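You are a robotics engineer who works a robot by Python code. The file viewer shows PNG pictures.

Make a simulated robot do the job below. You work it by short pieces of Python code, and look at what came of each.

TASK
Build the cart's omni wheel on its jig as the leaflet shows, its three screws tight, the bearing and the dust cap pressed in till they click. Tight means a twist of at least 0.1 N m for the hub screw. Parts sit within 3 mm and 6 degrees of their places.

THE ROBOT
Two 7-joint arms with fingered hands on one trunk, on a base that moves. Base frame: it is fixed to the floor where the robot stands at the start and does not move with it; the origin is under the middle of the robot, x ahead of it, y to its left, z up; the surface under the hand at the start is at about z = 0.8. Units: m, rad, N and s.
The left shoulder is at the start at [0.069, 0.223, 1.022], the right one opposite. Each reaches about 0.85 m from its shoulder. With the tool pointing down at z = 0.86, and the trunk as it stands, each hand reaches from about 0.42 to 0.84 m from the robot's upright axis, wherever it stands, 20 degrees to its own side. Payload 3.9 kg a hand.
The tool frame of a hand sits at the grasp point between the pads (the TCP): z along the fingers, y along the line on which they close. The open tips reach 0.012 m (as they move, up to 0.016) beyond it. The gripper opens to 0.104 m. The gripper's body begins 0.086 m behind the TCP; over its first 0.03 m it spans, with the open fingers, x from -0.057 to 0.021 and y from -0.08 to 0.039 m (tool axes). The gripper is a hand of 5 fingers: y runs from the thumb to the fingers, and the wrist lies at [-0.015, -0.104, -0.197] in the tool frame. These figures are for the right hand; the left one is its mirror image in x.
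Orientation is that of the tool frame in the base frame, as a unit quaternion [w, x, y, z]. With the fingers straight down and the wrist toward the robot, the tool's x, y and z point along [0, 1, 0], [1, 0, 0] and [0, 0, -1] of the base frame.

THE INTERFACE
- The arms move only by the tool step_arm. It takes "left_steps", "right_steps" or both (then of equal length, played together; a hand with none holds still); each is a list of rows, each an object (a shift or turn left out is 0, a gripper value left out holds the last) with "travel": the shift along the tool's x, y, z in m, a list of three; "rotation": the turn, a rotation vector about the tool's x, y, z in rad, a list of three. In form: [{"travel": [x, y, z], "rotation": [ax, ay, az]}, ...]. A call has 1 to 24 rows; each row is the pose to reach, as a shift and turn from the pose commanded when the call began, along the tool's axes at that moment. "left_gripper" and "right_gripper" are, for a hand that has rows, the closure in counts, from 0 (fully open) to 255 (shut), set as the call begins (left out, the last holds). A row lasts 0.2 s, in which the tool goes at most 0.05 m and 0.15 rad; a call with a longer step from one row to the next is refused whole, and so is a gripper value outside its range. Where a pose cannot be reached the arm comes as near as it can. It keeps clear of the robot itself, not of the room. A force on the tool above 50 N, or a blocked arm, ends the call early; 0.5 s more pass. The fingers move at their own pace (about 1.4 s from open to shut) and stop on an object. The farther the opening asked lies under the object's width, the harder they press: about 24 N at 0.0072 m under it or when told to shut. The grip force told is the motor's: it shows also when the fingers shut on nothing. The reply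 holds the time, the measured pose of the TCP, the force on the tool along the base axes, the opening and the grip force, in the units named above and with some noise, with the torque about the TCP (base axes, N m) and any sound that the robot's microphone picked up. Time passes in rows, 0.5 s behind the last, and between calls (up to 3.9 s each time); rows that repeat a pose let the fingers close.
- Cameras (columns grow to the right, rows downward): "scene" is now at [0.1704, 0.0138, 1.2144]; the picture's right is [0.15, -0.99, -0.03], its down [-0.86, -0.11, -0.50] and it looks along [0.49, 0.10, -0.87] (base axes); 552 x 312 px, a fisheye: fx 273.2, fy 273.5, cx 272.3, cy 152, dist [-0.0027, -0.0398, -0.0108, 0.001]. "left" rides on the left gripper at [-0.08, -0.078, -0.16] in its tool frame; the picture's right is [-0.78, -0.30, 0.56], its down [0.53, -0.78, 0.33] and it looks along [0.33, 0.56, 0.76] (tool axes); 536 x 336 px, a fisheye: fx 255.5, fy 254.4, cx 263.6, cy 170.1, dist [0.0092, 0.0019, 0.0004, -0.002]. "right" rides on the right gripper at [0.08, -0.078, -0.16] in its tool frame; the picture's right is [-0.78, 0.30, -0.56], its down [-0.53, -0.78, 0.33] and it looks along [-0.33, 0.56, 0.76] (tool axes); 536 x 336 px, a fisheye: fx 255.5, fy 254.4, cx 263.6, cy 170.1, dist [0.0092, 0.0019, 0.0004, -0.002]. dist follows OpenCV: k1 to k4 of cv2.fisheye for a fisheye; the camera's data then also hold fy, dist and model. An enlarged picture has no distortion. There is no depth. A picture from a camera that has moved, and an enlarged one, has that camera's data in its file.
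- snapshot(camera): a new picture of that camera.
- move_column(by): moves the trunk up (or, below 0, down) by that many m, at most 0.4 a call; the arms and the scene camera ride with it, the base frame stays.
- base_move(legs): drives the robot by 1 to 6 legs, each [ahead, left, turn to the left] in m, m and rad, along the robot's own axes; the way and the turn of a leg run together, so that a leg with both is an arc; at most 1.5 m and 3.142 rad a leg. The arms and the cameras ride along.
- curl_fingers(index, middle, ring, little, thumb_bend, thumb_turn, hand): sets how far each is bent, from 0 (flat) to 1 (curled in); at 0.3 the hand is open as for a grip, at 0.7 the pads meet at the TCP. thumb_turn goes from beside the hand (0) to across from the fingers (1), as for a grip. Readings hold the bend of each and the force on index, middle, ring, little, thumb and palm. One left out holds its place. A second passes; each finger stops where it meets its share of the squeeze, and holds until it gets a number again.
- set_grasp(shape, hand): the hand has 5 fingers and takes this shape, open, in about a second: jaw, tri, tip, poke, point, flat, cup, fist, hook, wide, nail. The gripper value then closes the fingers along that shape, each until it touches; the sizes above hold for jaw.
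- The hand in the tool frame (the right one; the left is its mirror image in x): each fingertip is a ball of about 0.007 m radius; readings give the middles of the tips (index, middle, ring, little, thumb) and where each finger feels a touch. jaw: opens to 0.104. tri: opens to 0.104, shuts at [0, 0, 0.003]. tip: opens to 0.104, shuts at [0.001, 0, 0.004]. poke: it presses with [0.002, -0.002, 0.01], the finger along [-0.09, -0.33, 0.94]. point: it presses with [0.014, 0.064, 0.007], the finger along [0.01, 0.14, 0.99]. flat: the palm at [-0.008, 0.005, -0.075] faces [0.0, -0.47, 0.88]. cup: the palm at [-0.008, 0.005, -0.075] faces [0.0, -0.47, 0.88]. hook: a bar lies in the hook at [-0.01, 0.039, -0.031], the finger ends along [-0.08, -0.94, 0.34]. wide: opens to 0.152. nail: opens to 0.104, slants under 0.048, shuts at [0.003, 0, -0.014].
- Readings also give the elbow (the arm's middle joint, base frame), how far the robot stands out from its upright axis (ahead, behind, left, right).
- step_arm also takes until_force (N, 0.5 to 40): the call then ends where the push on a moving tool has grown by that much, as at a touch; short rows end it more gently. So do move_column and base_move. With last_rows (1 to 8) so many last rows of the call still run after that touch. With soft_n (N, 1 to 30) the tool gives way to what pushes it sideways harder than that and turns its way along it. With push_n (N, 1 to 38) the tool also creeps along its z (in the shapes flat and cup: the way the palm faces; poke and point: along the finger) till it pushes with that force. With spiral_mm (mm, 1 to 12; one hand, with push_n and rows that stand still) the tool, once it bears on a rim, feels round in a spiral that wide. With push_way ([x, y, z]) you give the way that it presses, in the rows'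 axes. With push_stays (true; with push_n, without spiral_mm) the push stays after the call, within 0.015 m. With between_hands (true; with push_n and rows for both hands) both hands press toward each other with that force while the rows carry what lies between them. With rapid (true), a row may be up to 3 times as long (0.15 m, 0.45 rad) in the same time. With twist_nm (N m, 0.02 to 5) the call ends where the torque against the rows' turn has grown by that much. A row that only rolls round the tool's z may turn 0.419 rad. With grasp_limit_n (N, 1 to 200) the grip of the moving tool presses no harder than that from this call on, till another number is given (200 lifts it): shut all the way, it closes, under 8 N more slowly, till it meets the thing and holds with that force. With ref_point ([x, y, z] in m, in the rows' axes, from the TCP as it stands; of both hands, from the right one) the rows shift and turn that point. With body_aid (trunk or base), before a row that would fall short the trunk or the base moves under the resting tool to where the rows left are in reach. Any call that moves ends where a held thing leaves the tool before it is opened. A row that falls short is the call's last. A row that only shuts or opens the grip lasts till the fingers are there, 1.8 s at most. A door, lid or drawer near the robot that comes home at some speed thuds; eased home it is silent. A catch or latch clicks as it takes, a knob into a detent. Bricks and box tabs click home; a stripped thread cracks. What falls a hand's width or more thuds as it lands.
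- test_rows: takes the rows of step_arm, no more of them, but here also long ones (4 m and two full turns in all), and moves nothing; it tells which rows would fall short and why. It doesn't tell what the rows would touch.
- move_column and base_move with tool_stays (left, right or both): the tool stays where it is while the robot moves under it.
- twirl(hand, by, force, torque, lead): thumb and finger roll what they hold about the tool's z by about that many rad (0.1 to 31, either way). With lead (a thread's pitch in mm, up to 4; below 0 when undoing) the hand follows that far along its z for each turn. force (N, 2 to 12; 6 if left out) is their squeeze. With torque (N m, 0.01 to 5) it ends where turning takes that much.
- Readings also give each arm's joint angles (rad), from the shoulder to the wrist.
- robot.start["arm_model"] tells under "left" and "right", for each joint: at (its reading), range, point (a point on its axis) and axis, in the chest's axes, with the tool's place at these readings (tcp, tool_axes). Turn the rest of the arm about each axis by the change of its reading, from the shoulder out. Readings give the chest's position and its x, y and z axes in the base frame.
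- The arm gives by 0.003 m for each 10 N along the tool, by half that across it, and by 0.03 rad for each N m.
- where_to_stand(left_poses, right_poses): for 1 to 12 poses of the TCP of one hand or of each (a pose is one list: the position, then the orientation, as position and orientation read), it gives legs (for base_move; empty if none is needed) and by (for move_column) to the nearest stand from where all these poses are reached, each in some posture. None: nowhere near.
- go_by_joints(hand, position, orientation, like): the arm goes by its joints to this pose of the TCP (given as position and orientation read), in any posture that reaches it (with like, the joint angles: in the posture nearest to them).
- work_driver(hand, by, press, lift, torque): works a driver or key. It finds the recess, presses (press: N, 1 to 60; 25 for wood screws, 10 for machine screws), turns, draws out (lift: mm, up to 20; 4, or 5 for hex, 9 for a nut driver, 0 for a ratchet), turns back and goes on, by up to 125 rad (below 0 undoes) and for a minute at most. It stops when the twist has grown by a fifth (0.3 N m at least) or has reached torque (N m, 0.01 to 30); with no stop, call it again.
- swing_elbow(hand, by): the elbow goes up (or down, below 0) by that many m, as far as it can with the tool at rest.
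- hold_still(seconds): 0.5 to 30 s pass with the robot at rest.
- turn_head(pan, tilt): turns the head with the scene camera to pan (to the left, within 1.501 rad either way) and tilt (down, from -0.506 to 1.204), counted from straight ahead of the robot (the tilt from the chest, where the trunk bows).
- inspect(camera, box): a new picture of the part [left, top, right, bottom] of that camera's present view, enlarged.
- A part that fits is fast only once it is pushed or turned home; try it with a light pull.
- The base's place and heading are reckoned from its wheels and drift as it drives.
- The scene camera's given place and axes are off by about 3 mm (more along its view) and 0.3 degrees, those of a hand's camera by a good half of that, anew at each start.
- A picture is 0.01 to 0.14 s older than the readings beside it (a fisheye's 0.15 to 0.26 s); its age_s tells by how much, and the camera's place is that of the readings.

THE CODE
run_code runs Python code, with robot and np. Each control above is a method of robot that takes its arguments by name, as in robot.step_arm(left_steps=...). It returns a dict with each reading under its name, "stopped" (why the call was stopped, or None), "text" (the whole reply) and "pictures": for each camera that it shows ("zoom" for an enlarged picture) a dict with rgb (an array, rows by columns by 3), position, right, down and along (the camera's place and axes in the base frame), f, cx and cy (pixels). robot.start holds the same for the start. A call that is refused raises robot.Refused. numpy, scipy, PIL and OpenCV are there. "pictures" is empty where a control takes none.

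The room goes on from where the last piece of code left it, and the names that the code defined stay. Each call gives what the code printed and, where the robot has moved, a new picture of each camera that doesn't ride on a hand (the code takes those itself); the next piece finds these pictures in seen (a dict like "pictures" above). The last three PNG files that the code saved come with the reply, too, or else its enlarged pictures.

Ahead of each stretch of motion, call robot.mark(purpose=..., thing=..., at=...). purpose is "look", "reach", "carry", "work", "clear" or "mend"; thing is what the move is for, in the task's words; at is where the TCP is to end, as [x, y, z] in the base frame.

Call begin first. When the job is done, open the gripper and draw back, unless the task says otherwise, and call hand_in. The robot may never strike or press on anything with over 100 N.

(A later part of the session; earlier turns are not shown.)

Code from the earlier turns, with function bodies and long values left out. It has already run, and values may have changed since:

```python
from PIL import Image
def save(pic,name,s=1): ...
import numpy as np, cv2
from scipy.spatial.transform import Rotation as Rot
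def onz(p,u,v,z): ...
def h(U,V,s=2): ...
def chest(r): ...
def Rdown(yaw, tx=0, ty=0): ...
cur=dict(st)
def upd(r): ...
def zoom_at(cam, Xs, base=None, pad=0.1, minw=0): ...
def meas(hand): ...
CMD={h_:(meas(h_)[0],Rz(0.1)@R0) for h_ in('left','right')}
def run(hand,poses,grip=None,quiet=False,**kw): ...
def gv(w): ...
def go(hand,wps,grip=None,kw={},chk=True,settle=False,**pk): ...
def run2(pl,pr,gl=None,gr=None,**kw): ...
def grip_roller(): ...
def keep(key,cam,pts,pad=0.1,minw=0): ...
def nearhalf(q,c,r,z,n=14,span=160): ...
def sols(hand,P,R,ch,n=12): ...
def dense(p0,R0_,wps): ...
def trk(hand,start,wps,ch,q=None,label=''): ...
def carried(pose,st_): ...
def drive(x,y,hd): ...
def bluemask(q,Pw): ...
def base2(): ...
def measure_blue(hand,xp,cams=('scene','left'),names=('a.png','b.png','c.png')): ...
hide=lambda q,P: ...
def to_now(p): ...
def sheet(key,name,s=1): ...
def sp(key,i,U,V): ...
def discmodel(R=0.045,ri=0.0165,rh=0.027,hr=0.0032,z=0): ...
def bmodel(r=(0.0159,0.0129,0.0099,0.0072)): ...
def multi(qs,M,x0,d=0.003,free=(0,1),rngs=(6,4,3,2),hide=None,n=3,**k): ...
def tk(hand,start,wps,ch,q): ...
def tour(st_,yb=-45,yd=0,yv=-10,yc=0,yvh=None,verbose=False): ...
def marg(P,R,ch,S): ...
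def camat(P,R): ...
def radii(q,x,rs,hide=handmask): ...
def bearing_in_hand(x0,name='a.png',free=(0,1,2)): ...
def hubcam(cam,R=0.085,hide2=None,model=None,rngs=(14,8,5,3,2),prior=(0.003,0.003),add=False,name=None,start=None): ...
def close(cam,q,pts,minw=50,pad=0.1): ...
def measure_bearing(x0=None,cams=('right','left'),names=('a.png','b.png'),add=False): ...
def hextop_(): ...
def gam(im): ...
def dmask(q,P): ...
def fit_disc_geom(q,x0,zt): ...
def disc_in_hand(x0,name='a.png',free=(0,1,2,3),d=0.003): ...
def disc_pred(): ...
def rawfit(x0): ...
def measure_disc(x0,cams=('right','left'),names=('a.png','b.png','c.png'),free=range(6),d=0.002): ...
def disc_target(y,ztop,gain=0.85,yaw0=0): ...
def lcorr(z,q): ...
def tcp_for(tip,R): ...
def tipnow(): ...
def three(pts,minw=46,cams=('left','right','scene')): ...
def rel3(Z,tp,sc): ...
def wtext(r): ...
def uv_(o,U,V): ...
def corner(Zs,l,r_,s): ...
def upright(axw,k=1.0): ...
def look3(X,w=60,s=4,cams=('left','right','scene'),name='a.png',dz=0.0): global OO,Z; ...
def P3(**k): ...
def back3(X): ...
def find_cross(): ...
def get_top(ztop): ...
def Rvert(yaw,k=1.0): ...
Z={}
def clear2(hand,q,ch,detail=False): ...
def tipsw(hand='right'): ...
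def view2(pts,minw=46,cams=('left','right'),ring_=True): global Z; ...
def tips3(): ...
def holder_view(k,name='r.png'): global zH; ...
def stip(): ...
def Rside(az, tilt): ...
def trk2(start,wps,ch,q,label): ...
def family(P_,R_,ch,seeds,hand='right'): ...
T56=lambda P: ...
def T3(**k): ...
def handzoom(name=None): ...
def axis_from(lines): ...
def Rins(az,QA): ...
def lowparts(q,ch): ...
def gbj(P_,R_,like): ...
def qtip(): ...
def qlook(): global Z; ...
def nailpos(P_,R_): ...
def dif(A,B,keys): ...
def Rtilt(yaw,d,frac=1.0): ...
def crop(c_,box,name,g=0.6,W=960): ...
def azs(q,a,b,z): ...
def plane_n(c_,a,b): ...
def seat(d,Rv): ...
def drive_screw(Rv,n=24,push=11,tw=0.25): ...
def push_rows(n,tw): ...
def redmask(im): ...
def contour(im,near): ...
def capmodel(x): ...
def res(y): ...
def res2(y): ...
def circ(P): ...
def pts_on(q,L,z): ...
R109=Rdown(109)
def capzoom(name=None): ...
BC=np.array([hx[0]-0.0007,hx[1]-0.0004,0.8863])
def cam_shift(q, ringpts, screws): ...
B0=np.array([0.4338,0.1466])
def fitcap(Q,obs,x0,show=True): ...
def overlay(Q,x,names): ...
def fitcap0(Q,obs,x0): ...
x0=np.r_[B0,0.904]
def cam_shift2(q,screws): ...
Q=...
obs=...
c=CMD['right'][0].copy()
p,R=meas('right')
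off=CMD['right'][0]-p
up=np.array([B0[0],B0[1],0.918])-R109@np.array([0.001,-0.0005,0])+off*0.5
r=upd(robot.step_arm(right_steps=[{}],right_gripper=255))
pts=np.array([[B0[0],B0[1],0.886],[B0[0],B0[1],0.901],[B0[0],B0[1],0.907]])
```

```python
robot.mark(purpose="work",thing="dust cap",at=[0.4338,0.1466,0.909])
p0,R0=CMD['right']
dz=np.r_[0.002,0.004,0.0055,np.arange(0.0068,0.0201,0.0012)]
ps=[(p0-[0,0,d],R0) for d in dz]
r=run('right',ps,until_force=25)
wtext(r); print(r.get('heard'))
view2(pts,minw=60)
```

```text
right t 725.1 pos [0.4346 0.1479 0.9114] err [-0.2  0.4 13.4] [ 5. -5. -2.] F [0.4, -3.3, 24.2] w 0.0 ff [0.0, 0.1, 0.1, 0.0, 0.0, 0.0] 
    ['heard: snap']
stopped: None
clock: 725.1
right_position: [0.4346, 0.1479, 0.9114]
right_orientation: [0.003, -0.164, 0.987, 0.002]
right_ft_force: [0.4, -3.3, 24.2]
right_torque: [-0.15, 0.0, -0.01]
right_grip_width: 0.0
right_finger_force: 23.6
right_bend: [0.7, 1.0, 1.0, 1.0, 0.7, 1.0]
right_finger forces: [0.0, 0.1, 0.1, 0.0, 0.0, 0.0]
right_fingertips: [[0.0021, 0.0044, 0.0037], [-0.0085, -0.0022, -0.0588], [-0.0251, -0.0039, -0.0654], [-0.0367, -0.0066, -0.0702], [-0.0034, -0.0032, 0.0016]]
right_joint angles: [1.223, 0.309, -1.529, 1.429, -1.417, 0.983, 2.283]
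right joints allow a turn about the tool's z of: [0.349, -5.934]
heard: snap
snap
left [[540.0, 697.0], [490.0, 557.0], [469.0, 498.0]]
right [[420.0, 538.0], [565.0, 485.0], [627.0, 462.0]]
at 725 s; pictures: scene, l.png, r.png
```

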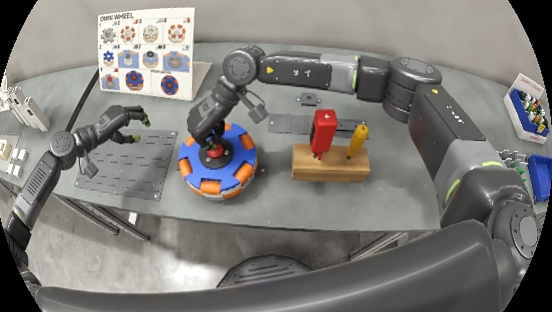

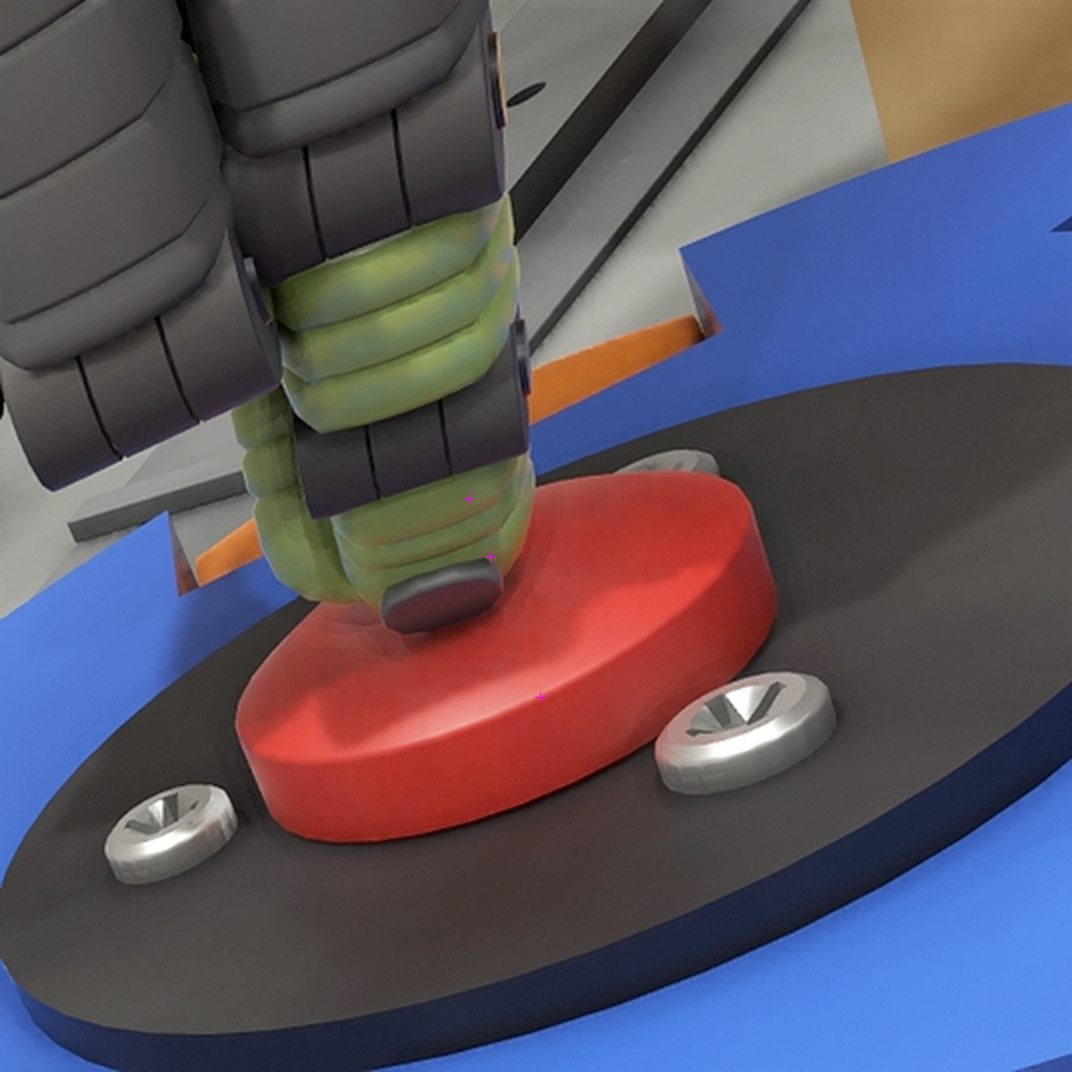

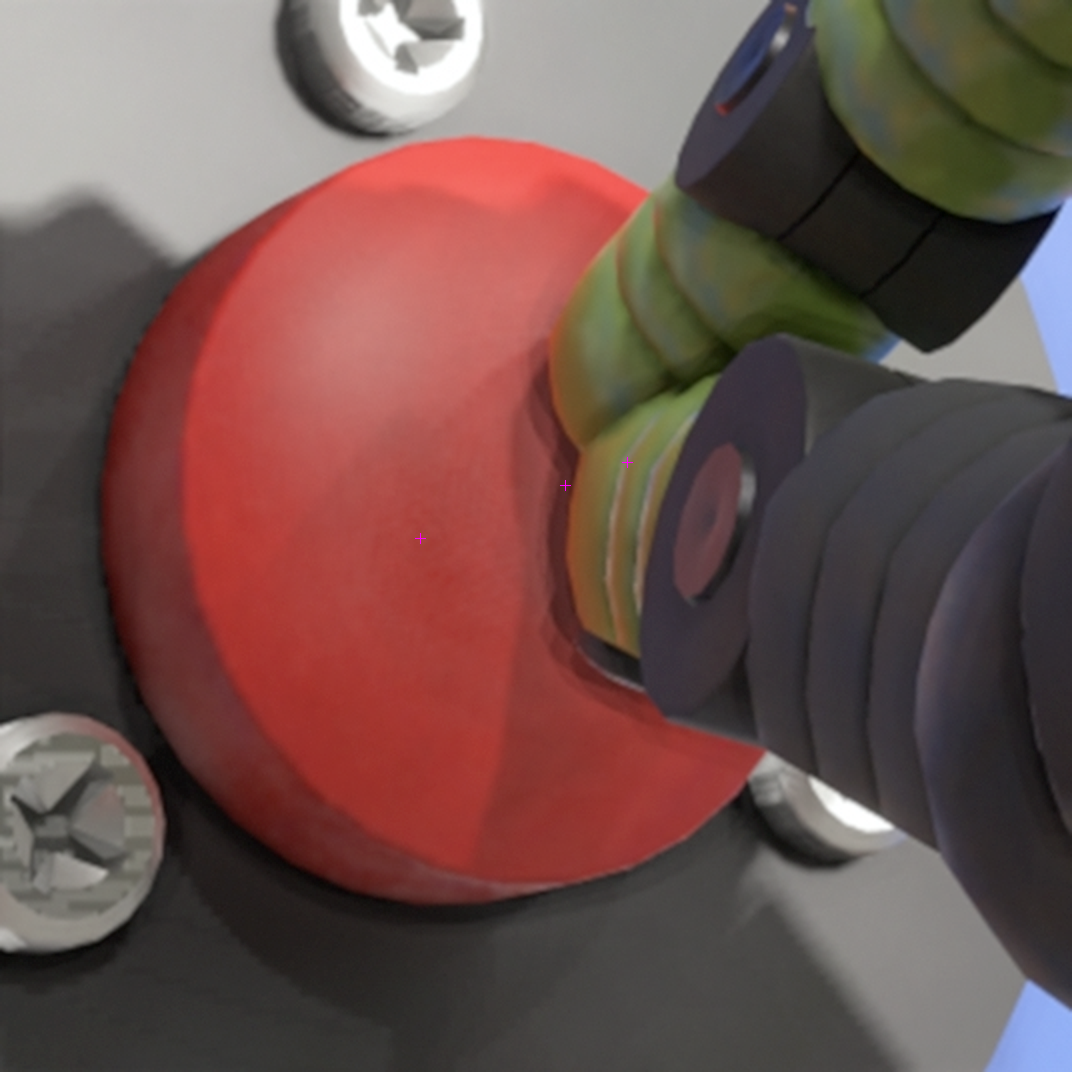

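```python
Q={'left':cam_shift2(Z['left'],{0:(748,706),1:(170,817)})}
obs={'left':([(237,722),(270,757),(352,760),(450,732),(560,682),(660,612),(735,545)],[(275,828),(340,842),(430,830),(520,800),(600,769),(760,648)])}
x=fitcap0(Q,obs,np.r_[B0,0.896])
zz=zoom_at('left',np.array([[B0[0]-0.02,B0[1]+0.02,0.886],[B0[0]+0.02,B0[1]+0.015,0.886],[B0[0],B0[1],0.895]]),minw=40)
im=np.array(Image.fromarray(zz['rgb']).resize((zz['rgb'].shape[1]*2,zz['rgb'].shape[0]*2),Image.LANCZOS)); im=(255*(im/255.)**0.6).astype(np.uint8); save(im,'a.png')
```

```text
shift [-1.11 -1.37]
['left'] top-bore [ 2.6 -4.4  8.3] rms 0.4
at 725 s; pictures: a.png
```

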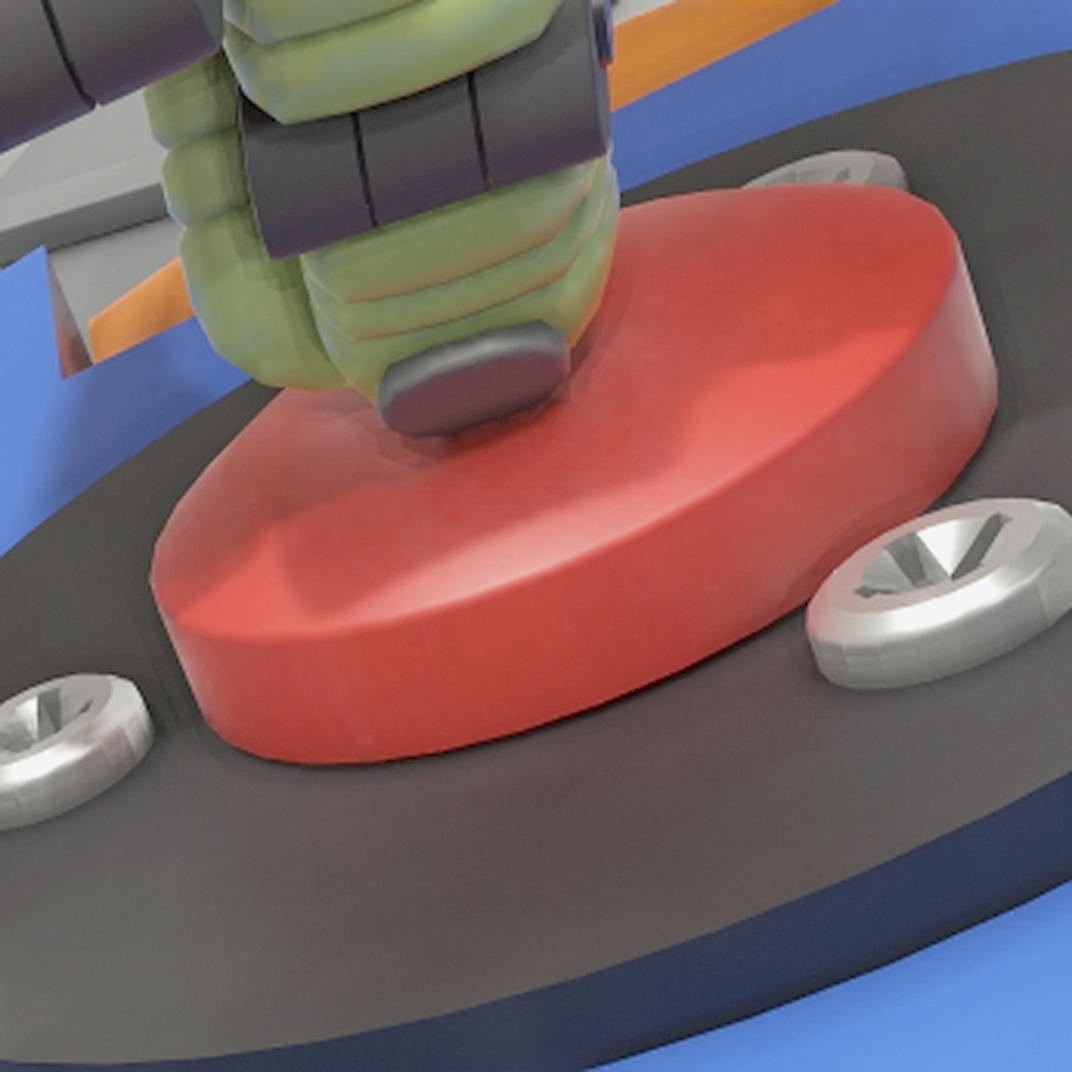

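```python
robot.mark(purpose="reach",thing="dust cap",at=[0.4338,0.1466,0.8995])
xy=np.array([0.4348,0.1475])
P=lambda z:(np.r_[xy,z],R109)
r=run('right',[P(0.906),P(0.913),P(0.917)])
r=run('right',[P(0.917),P(0.917),P(0.917),P(0.914),P(0.910),P(0.906),P(0.903)],grip=gv(0.052))
print(r['right_fingertips'])
view2(pts,minw=70)
```

```text
right t 726.1 pos [0.4338 0.1473 0.9161] err [-1.  -0.2 -0.9] [-4. -1.  0.] F [0.2, -0.1, -0.1] w 0.0 ff [0.1, 0.0, 0.0, 0.1, 0.1, 0.0] 
right t 728.6 pos [0.435  0.1465 0.9037] err [ 0.2 -1.   0.7] [-4. -1.  0.] F [0.1, -0.4, 0.9] w 0.0515 ff [0.1, 0.1, 0.1, 0.1, 0.0, 0.0] 
[[0.0006, 0.0332, 0.0042], [-0.0085, -0.0026, -0.0468], [-0.0255, -0.0075, -0.0544], [-0.0375, -0.0078, -0.0616], [0.0004, -0.0339, 0.003]]
left [[496.0, 694.0], [455.0, 575.0], [438.0, 526.0]]
right [[422.0, 528.0], [562.0, 476.0], [622.0, 453.0]]
at 729 s; pictures: scene, l.png, r.png
```

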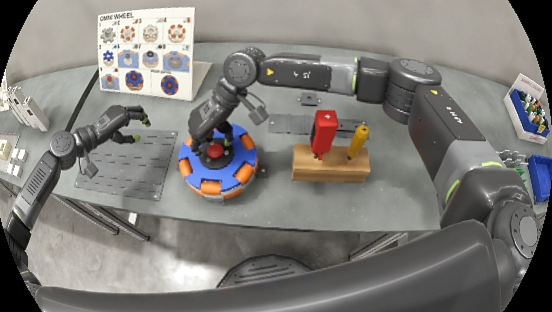

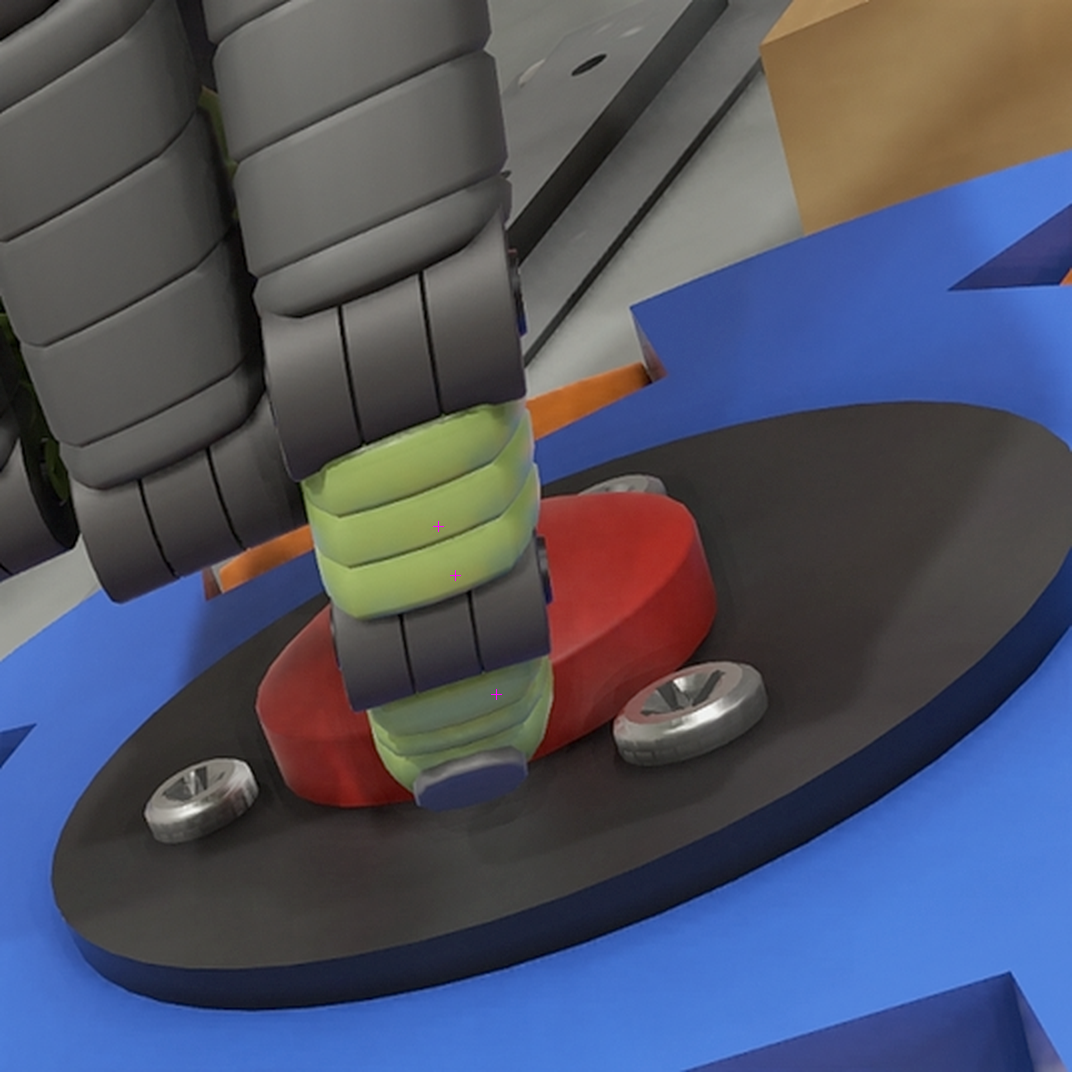

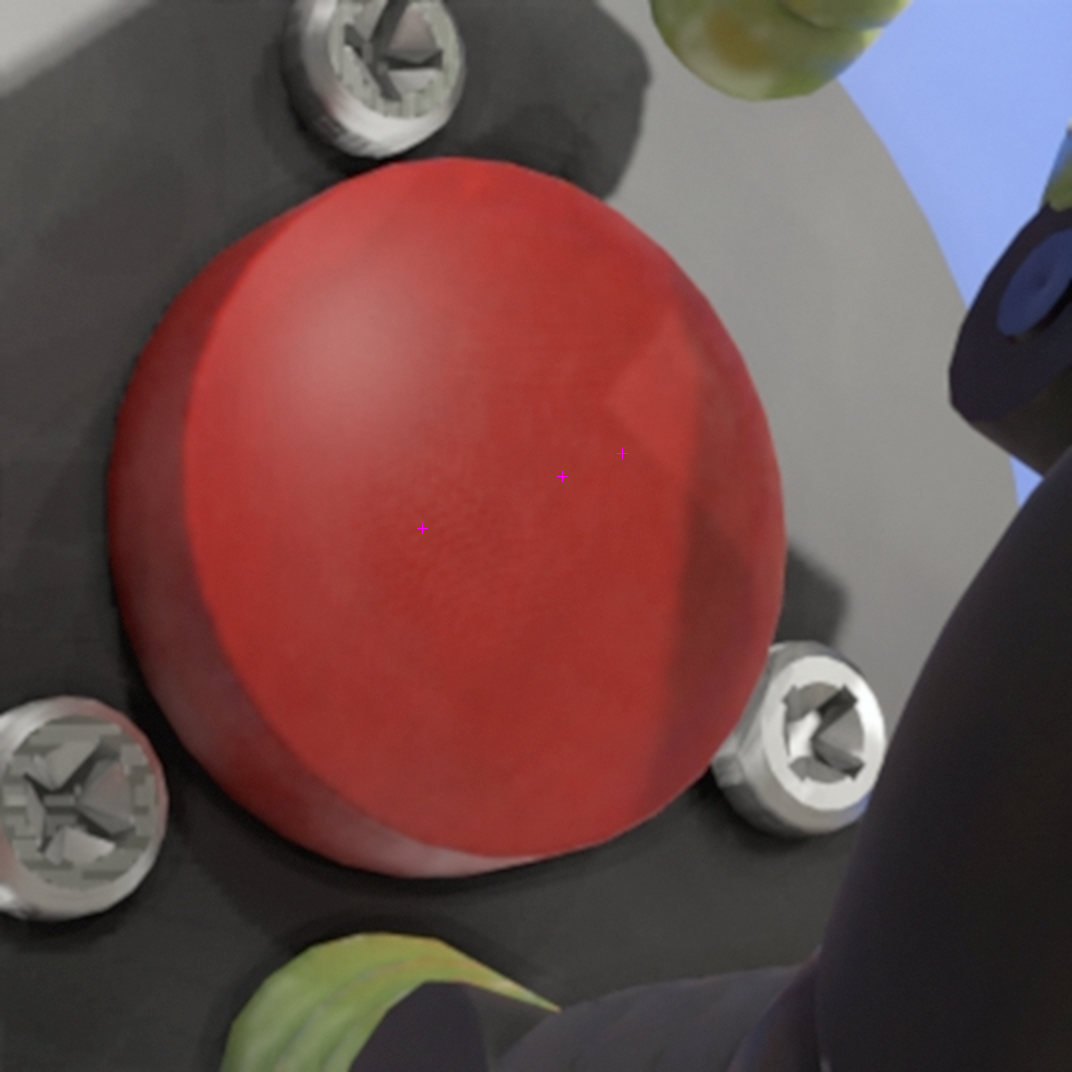

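```python
r=run('right',[P(0.9005),P(0.8987)])
robot.mark(purpose="work",thing="dust cap",at=[0.4338,0.1466,0.900])
r=run('right',[P(0.8987)],grip=255,grasp_limit_n=8)
print(r['right_fingertips'],r['right_finger_force'])
r=run('right',[P(0.8987+d) for d in (0.0004,0.0008,0.0012,0.0016,0.002,0.0024,0.0028)],until_force=3)
wtext(r)
view2(pts,minw=70)
```

```text
right t 729.5 pos [0.4337 0.1471 0.8995] err [-1.1 -0.4  0.8] [-2.  2.  0.] F [-0.4, 0.6, -0.2] w 0.0515 ff [0.0, 0.1, 0.0, 0.0, 0.0, 0.0] 
right t 730.8 pos [0.4338 0.1472 0.8993] err [-1.  -0.3  0.6] [-4. -1.  0.] F [0.5, -1.0, 0.4] w 0.0343 ff [3.8, 0.0, 0.0, 0.0, 4.1, 0.1] 
[[0.0006, 0.0236, 0.0044], [-0.008, -0.0035, -0.0485], [-0.0246, -0.0068, -0.057], [-0.0356, -0.0077, -0.0632], [0.0001, -0.0239, 0.0031]] 7.4
right t 732.3 pos [0.4337 0.1473 0.9   ] err [-1.1 -0.2 -1.5] [-4. -1.  0.] F [0.2, -0.1, 0.4] w 0.0324 ff [6.3, 0.0, 0.1, 0.0, 5.8, 0.0] 
stopped: None
clock: 732.3
right_position: [0.4337, 0.1473, 0.9]
right_orientation: [0.0, -0.165, 0.986, -0.002]
right_ft_force: [0.2, -0.1, 0.4]
right_torque: [0.02, 0.0, 0.04]
right_grip_width: 0.0324
right_finger_force: 8.4
right_bend: [0.57, 1.0, 1.0, 1.0, 0.58, 1.0]
right_finger forces: [6.3, 0.0, 0.1, 0.0, 5.8, 0.0]
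right_fingertips: [[-0.0001, 0.023, 0.0046], [-0.0081, -0.0019, -0.0595], [-0.0253, -0.0051, -0.0652], [-0.0368, -0.0057, -0.071], [0.0001, -0.0239, 0.0031]]
right_touch: [[0.0006, 0.0183, 0.0053], -, -, -, [0.0, -0.0183, 0.0052]]
right_joint angles: [1.208, 0.307, -1.536, 1.422, -1.424, 0.977, 2.272]
right joints allow a turn about the tool's z of: [0.349, -5.934]
left [[496.0, 694.0], [455.0, 576.0], [438.0, 526.0]]
right [[415.0, 538.0], [562.0, 483.0], [625.0, 459.0]]
at 732 s; pictures: scene, l.png, r.png
```

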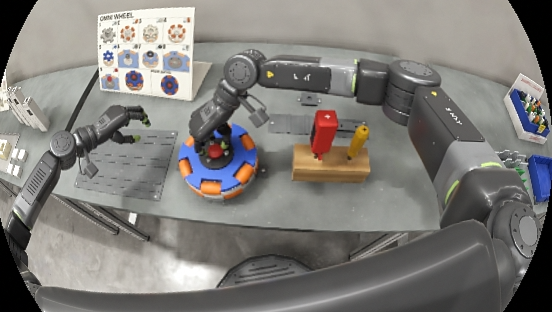

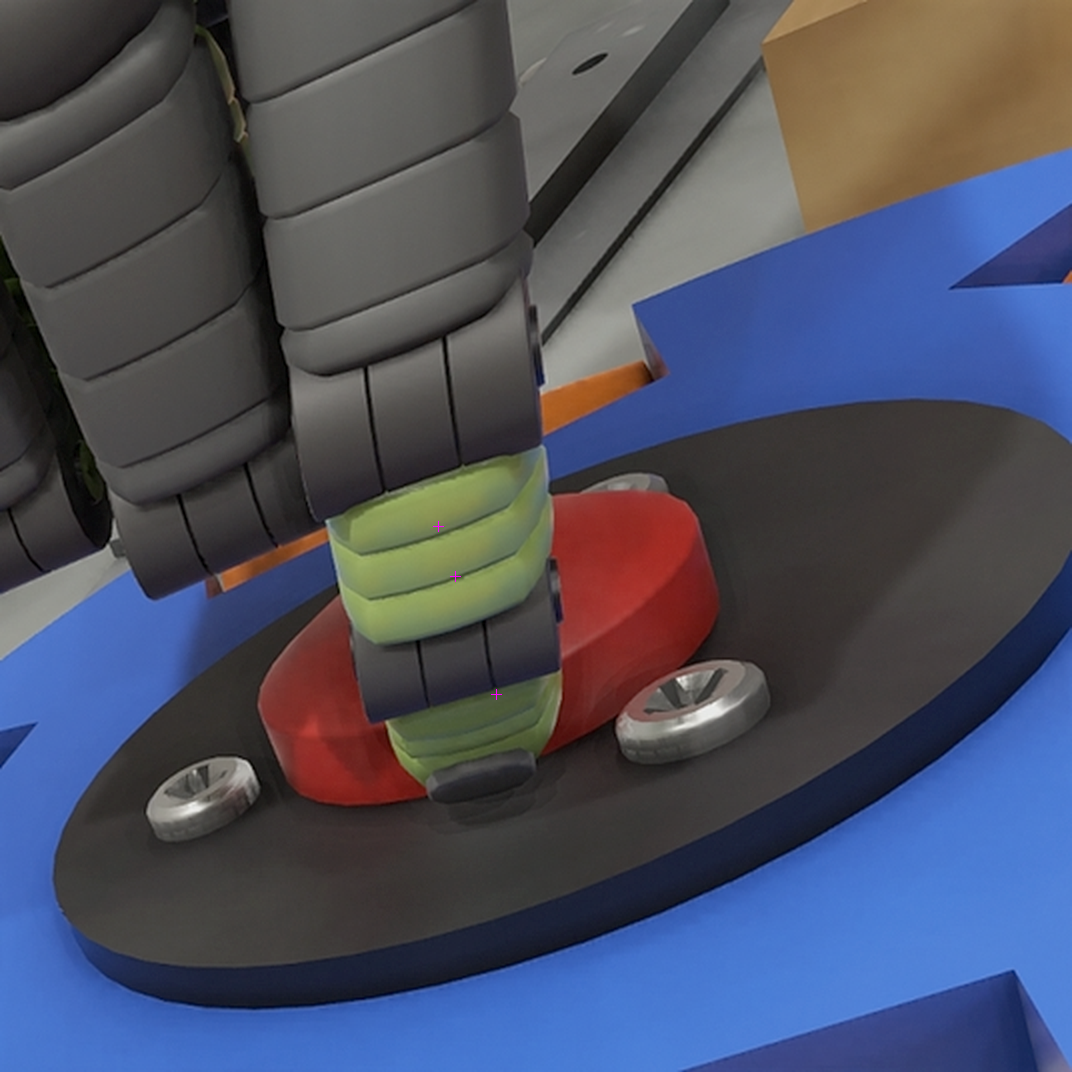

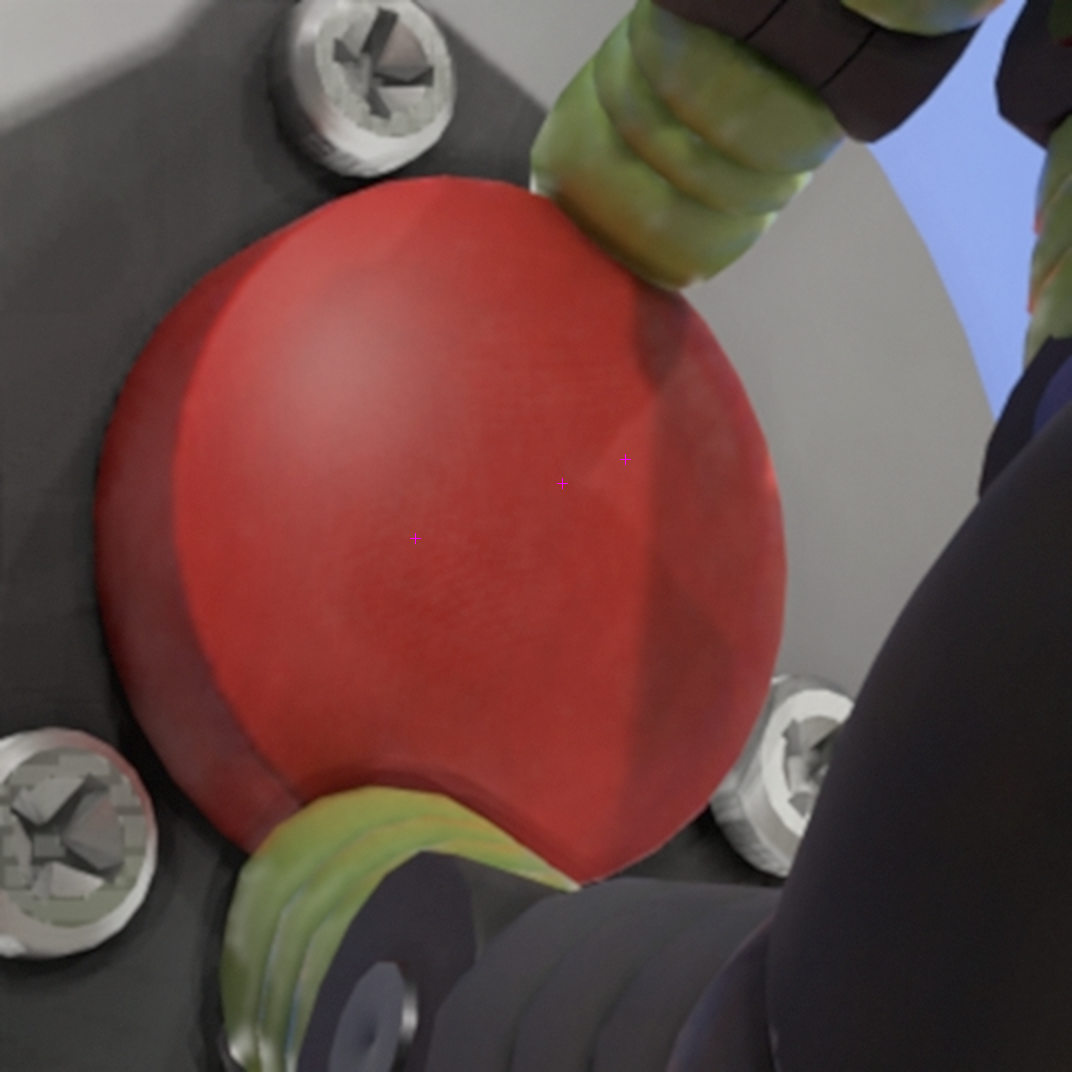

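```python
r=run('right',[P(0.9015+d) for d in (0.0005,0.001,0.0015,0.002,0.0025,0.003)],until_force=3)
wtext(r)
view2(pts,minw=70,cams=('left',))
```

```text
right t 733.8 pos [0.4344 0.1482 0.9057] err [0. 0. 0.] [-2. -0.  0.] F [1.0, -0.6, 3.1] w 0.0273 ff [2.5, 0.0, 0.1, 0.1, 3.4, 0.0] STOP:stopped in row 5 (right hand): the force on the tool changed by as much as was asked; the commanded pose now lies on the row's line, as far along as t
stopped: stopped in row 5 (right hand): the force on the tool changed by as much as was asked; the commanded pose now lies on the row's line, as far along as the tool got
clock: 733.8
right_position: [0.4344, 0.1482, 0.9057]
right_orientation: [0.0, -0.165, 0.986, -0.001]
right_ft_force: [1.0, -0.6, 3.1]
right_torque: [-0.02, -0.02, -0.01]
right_grip_width: 0.0273
right_finger_force: 5.0
right_bend: [0.61, 0.98, 1.0, 1.0, 0.6, 1.0]
right_finger forces: [2.5, 0.0, 0.1, 0.1, 3.4, 0.0]
right_fingertips: [[0.0011, 0.0188, 0.0032], [-0.0084, -0.0043, -0.055], [-0.0253, -0.005, -0.0631], [-0.0368, -0.0065, -0.0684], [-0.0004, -0.02, 0.0028]]
right_touch: [[0.0009, 0.0154, 0.0073], -, -, -, [-0.0001, -0.0163, 0.0081]]
right_joint angles: [1.216, 0.307, -1.534, 1.428, -1.424, 0.981, 2.281]
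right joints allow a turn about the tool's z of: [0.349, -5.934]
stopped in row 5 (right hand): the force on the tool changed by as much as was asked; the commanded pose now lies on the row's line, as far along as the tool got
left [[496.0, 694.0], [455.0, 575.0], [437.0, 526.0]]
at 734 s; pictures: scene, l.png
```

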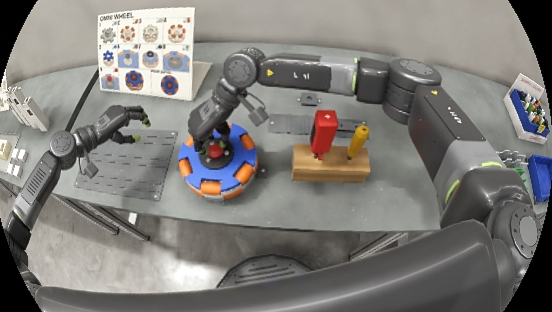

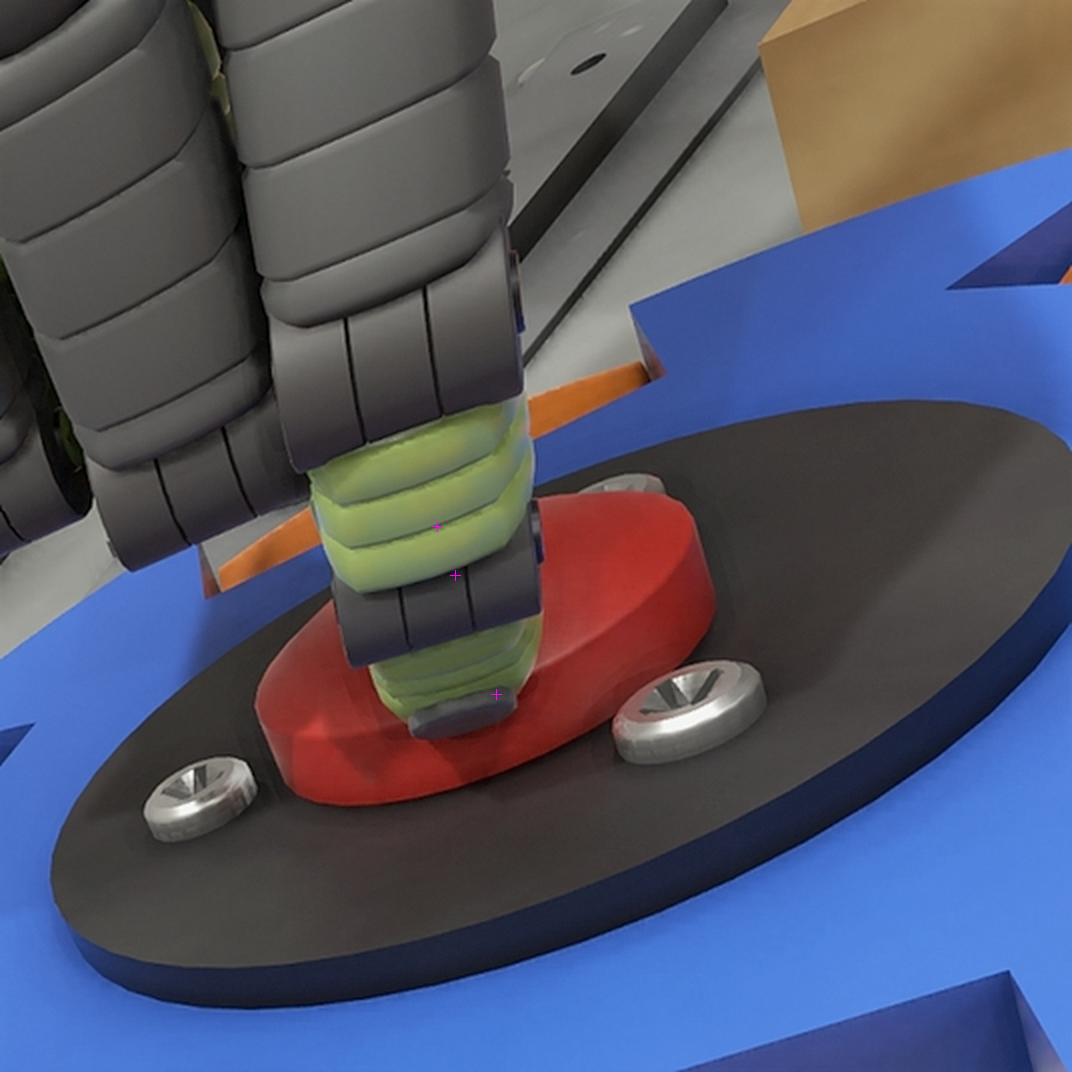

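```python
z=robot.inspect(camera='scene',box=[90,0,205,110])['pictures']['zoom']
save(np.array(Image.fromarray(z['rgb']).resize((z['rgb'].shape[1]*2,z['rgb'].shape[0]*2),Image.LANCZOS)),'a.png')
q=np.array(cur['right_joint angles'])
for tgt,yaw in (((0.45,0.06,1.06),95),((0.47,0.02,1.08),85),((0.44,0.10,1.04),100)):
    wps=[(np.array([0.4348,0.1475,0.96]),R109),(np.array(tgt),Rdown(yaw))]
    print(tgt,yaw); trk2(CMD['right'],wps,chest(cur),q,'clear')
```

```text
(0.45, 0.06, 1.06) 95
   clear      err 0.0000 marg 0.05 clear 55 fore [ 1.69  0.06 -1.78  1.08 -0.96  1.96  0.72] [ 0.38 -0.14  1.29]
(0.47, 0.02, 1.08) 85
   clear      err 0.0000 marg 0.05 clear 55 fore [ 1.72  0.17 -1.78  1.08 -0.91  1.96  0.79] [ 0.38 -0.18  1.3 ]
(0.44, 0.1, 1.04) 100
   clear      err 0.0000 marg 0.05 clear 55 fore [ 1.65 -0.07 -1.79  0.99 -1.    1.96  0.66] [ 0.37 -0.1   1.28]
at 734 s; pictures: a.png
```

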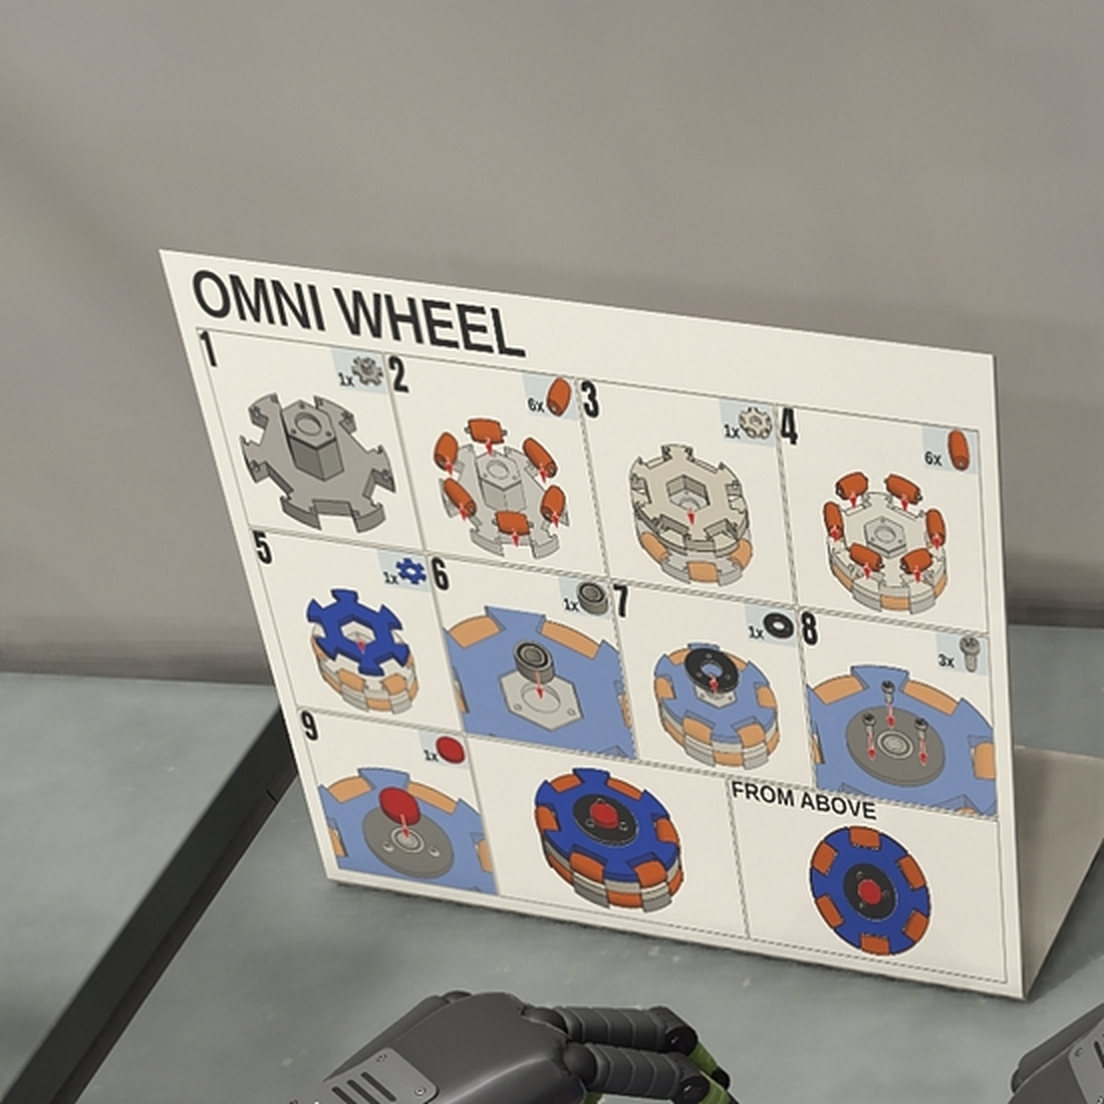

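```python
def Rt(yaw,t): return Rdown(yaw)@Rot.from_rotvec([-np.radians(t),0,0]).as_matrix()
print(Rt(100,30)[:,2])
for tgt,yaw,t in (((0.47,0.10,1.06),100,30),((0.49,0.08,1.07),90,35),((0.46,0.12,1.04),105,25),((0.50,0.06,1.08),85,35)):
    wps=[(np.array([0.4348,0.1475,0.935]),Rt(109,3)),(np.array(tgt),Rt(yaw,t))]
    print(tgt,yaw,t); trk2(CMD['right'],wps,chest(cur),q,'clear')
print(np.round(q,2))
```

```text
[-0.4373 -0.2424 -0.866 ]
(0.47, 0.1, 1.06) 100 30
   clear      err 0.1075 marg 0.05 clear 35 fore [ 1.85 -0.35 -2.52  0.85 -0.28  1.96  0.36] [ 0.34 -0.02  1.32]
(0.49, 0.08, 1.07) 90 35
   clear      err 0.1461 marg 0.05 clear 35 fore [ 1.82 -0.35 -2.52  0.78 -0.18  1.96  0.51] [ 0.34 -0.02  1.32]
(0.46, 0.12, 1.04) 105 25
   clear      err 0.0812 marg 0.05 clear 35 fore [ 1.82 -0.35 -2.52  0.81 -0.34  1.96  0.27] [ 0.34 -0.02  1.32]
(0.5, 0.06, 1.08) 85 35
   clear      err 0.1621 marg 0.05 clear 35 fore [ 1.81 -0.35 -2.52  0.74 -0.15  1.96  0.58] [ 0.34 -0.02  1.31]
[ 1.22  0.31 -1.53  1.43 -1.42  0.98  2.28]
at 734 s; pictures: none, as the robot has not moved
```

```python
print(np.round(R109,3)); print(np.round(Rdown(109),3))
def Rt(dyaw,t): return Rot.from_rotvec([0,0,np.radians(dyaw)]).as_matrix()@R109@Rot.from_rotvec([-np.radians(t),0,0]).as_matrix()
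print(Rt(-10,30)[:,2])
for tgt,dy,t in (((0.47,0.10,1.06),-10,30),((0.49,0.08,1.07),-20,35),((0.46,0.12,1.04),-5,25),((0.50,0.06,1.08),-25,35),((0.45,0.10,1.05),-10,0)):
    wps=[(np.array([0.4348,0.1475,0.935]),Rt(0,2)),(np.array(tgt),Rt(dy,t))]
    print(tgt,dy,t); trk2(CMD['right'],wps,chest(cur),q,'clear')
print(np.round(q,2))
```

```text
[[-0.946 -0.326  0.   ]
 [-0.326  0.946  0.   ]
 [ 0.     0.    -1.   ]]
[[ 0.616 -0.788  0.   ]
 [-0.788 -0.616  0.   ]
 [ 0.     0.    -1.   ]]
[-0.0782  0.4938 -0.866 ]
(0.47, 0.1, 1.06) -10 30
   clear      err 0.0000 marg 0.72 clear 49 fore [ 1.12  0.61 -1.15  1.57 -1.    0.94  2.1 ] [ 0.32 -0.32  1.14]
(0.49, 0.08, 1.07) -20 35
   clear      err 0.0000 marg 0.72 clear 49 fore [ 1.06  0.7  -1.1   1.65 -1.01  0.78  2.14] [ 0.3  -0.34  1.14]
(0.46, 0.12, 1.04) -5 25
   clear      err 0.0000 marg 0.72 clear 49 fore [ 1.16  0.52 -1.21  1.52 -1.05  1.    2.1 ] [ 0.34 -0.29  1.15]
(0.5, 0.06, 1.08) -25 35
   clear      err 0.0000 marg 0.72 clear 50 fore [ 1.07  0.77 -1.1   1.7  -1.03  0.72  2.21] [ 0.29 -0.36  1.14]
(0.45, 0.1, 1.05) -10 0
   clear      err 0.0000 marg 0.43 clear 48 fore [ 1.45  0.49 -1.43  1.65 -1.35  1.1   2.58] [ 0.36 -0.28  1.22]
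[ 1.22  0.31 -1.53  1.43 -1.42  0.98  2.28]
at 734 s; pictures: none, as the robot has not moved
```

```python
R0=np.array([[0,1,0],[1,0,0],[0,0,-1.]]); assert np.allclose(Rdown(109),R109)
robot.mark(purpose="clear",thing="dust cap",at=[0.47,0.10,1.06])
wps=[(np.array([0.4344,0.1482,0.937]),Rt(0,2)),(np.array([0.47,0.10,1.06]),Rt(-10,30))]
r=go('right',wps,grip=0,kw={'grasp_limit_n':200},start_slow=0.005,acc=0.008,vmax=0.035)
wtext(r)
W=np.array([[B0[0]+a,B0[1]+b,z_] for a in(-0.085,0.085) for b in(-0.085,0.085) for z_ in(0.81,0.89)])
for c_ in ('scene','left','right'):
    try:
        z=zoom_at(c_,W,minw=60); save(np.array(Image.fromarray(z['rgb']).resize((z['rgb'].shape[1]*2,z['rgb'].shape[0]*2),Image.LANCZOS)),c_[0]+'.png')
    except Exception as e: print(c_,e)
```

```text
right t 736.0 pos [0.4711 0.0986 1.0602] err [ 1.1 -1.4  0.2] [-2. -4. -3.] F [-0.1, 0.1, -0.4] w 0.0944 ff [0.0, 0.0, 0.0, 0.1, 0.0, 0.0] 
stopped: None
clock: 736.0
right_position: [0.4711, 0.0986, 1.0602]
right_orientation: [-0.018, -0.075, 0.963, 0.257]
right_ft_force: [-0.1, 0.1, -0.4]
right_torque: [-0.03, -0.02, -0.02]
right_grip_width: 0.0944
right_finger_force: 0.0
right_bend: [0.33, 0.93, 0.95, 0.96, 0.34, 0.98]
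right_finger forces: [0.0, 0.0, 0.0, 0.1, 0.0, 0.0]
right_fingertips: [[-0.0008, 0.0541, 0.0039], [-0.0083, -0.0034, -0.0468], [-0.0247, -0.0073, -0.0563], [-0.0361, -0.0078, -0.0617], [0.0004, -0.059, 0.0021]]
right_joint angles: [1.126, 0.614, -1.15, 1.58, -1.005, 0.939, 2.096]
right joints allow a turn about the tool's z of: [0.524, -5.411]
at 741 s; pictures: scene, s.png, l.png, r.png
```

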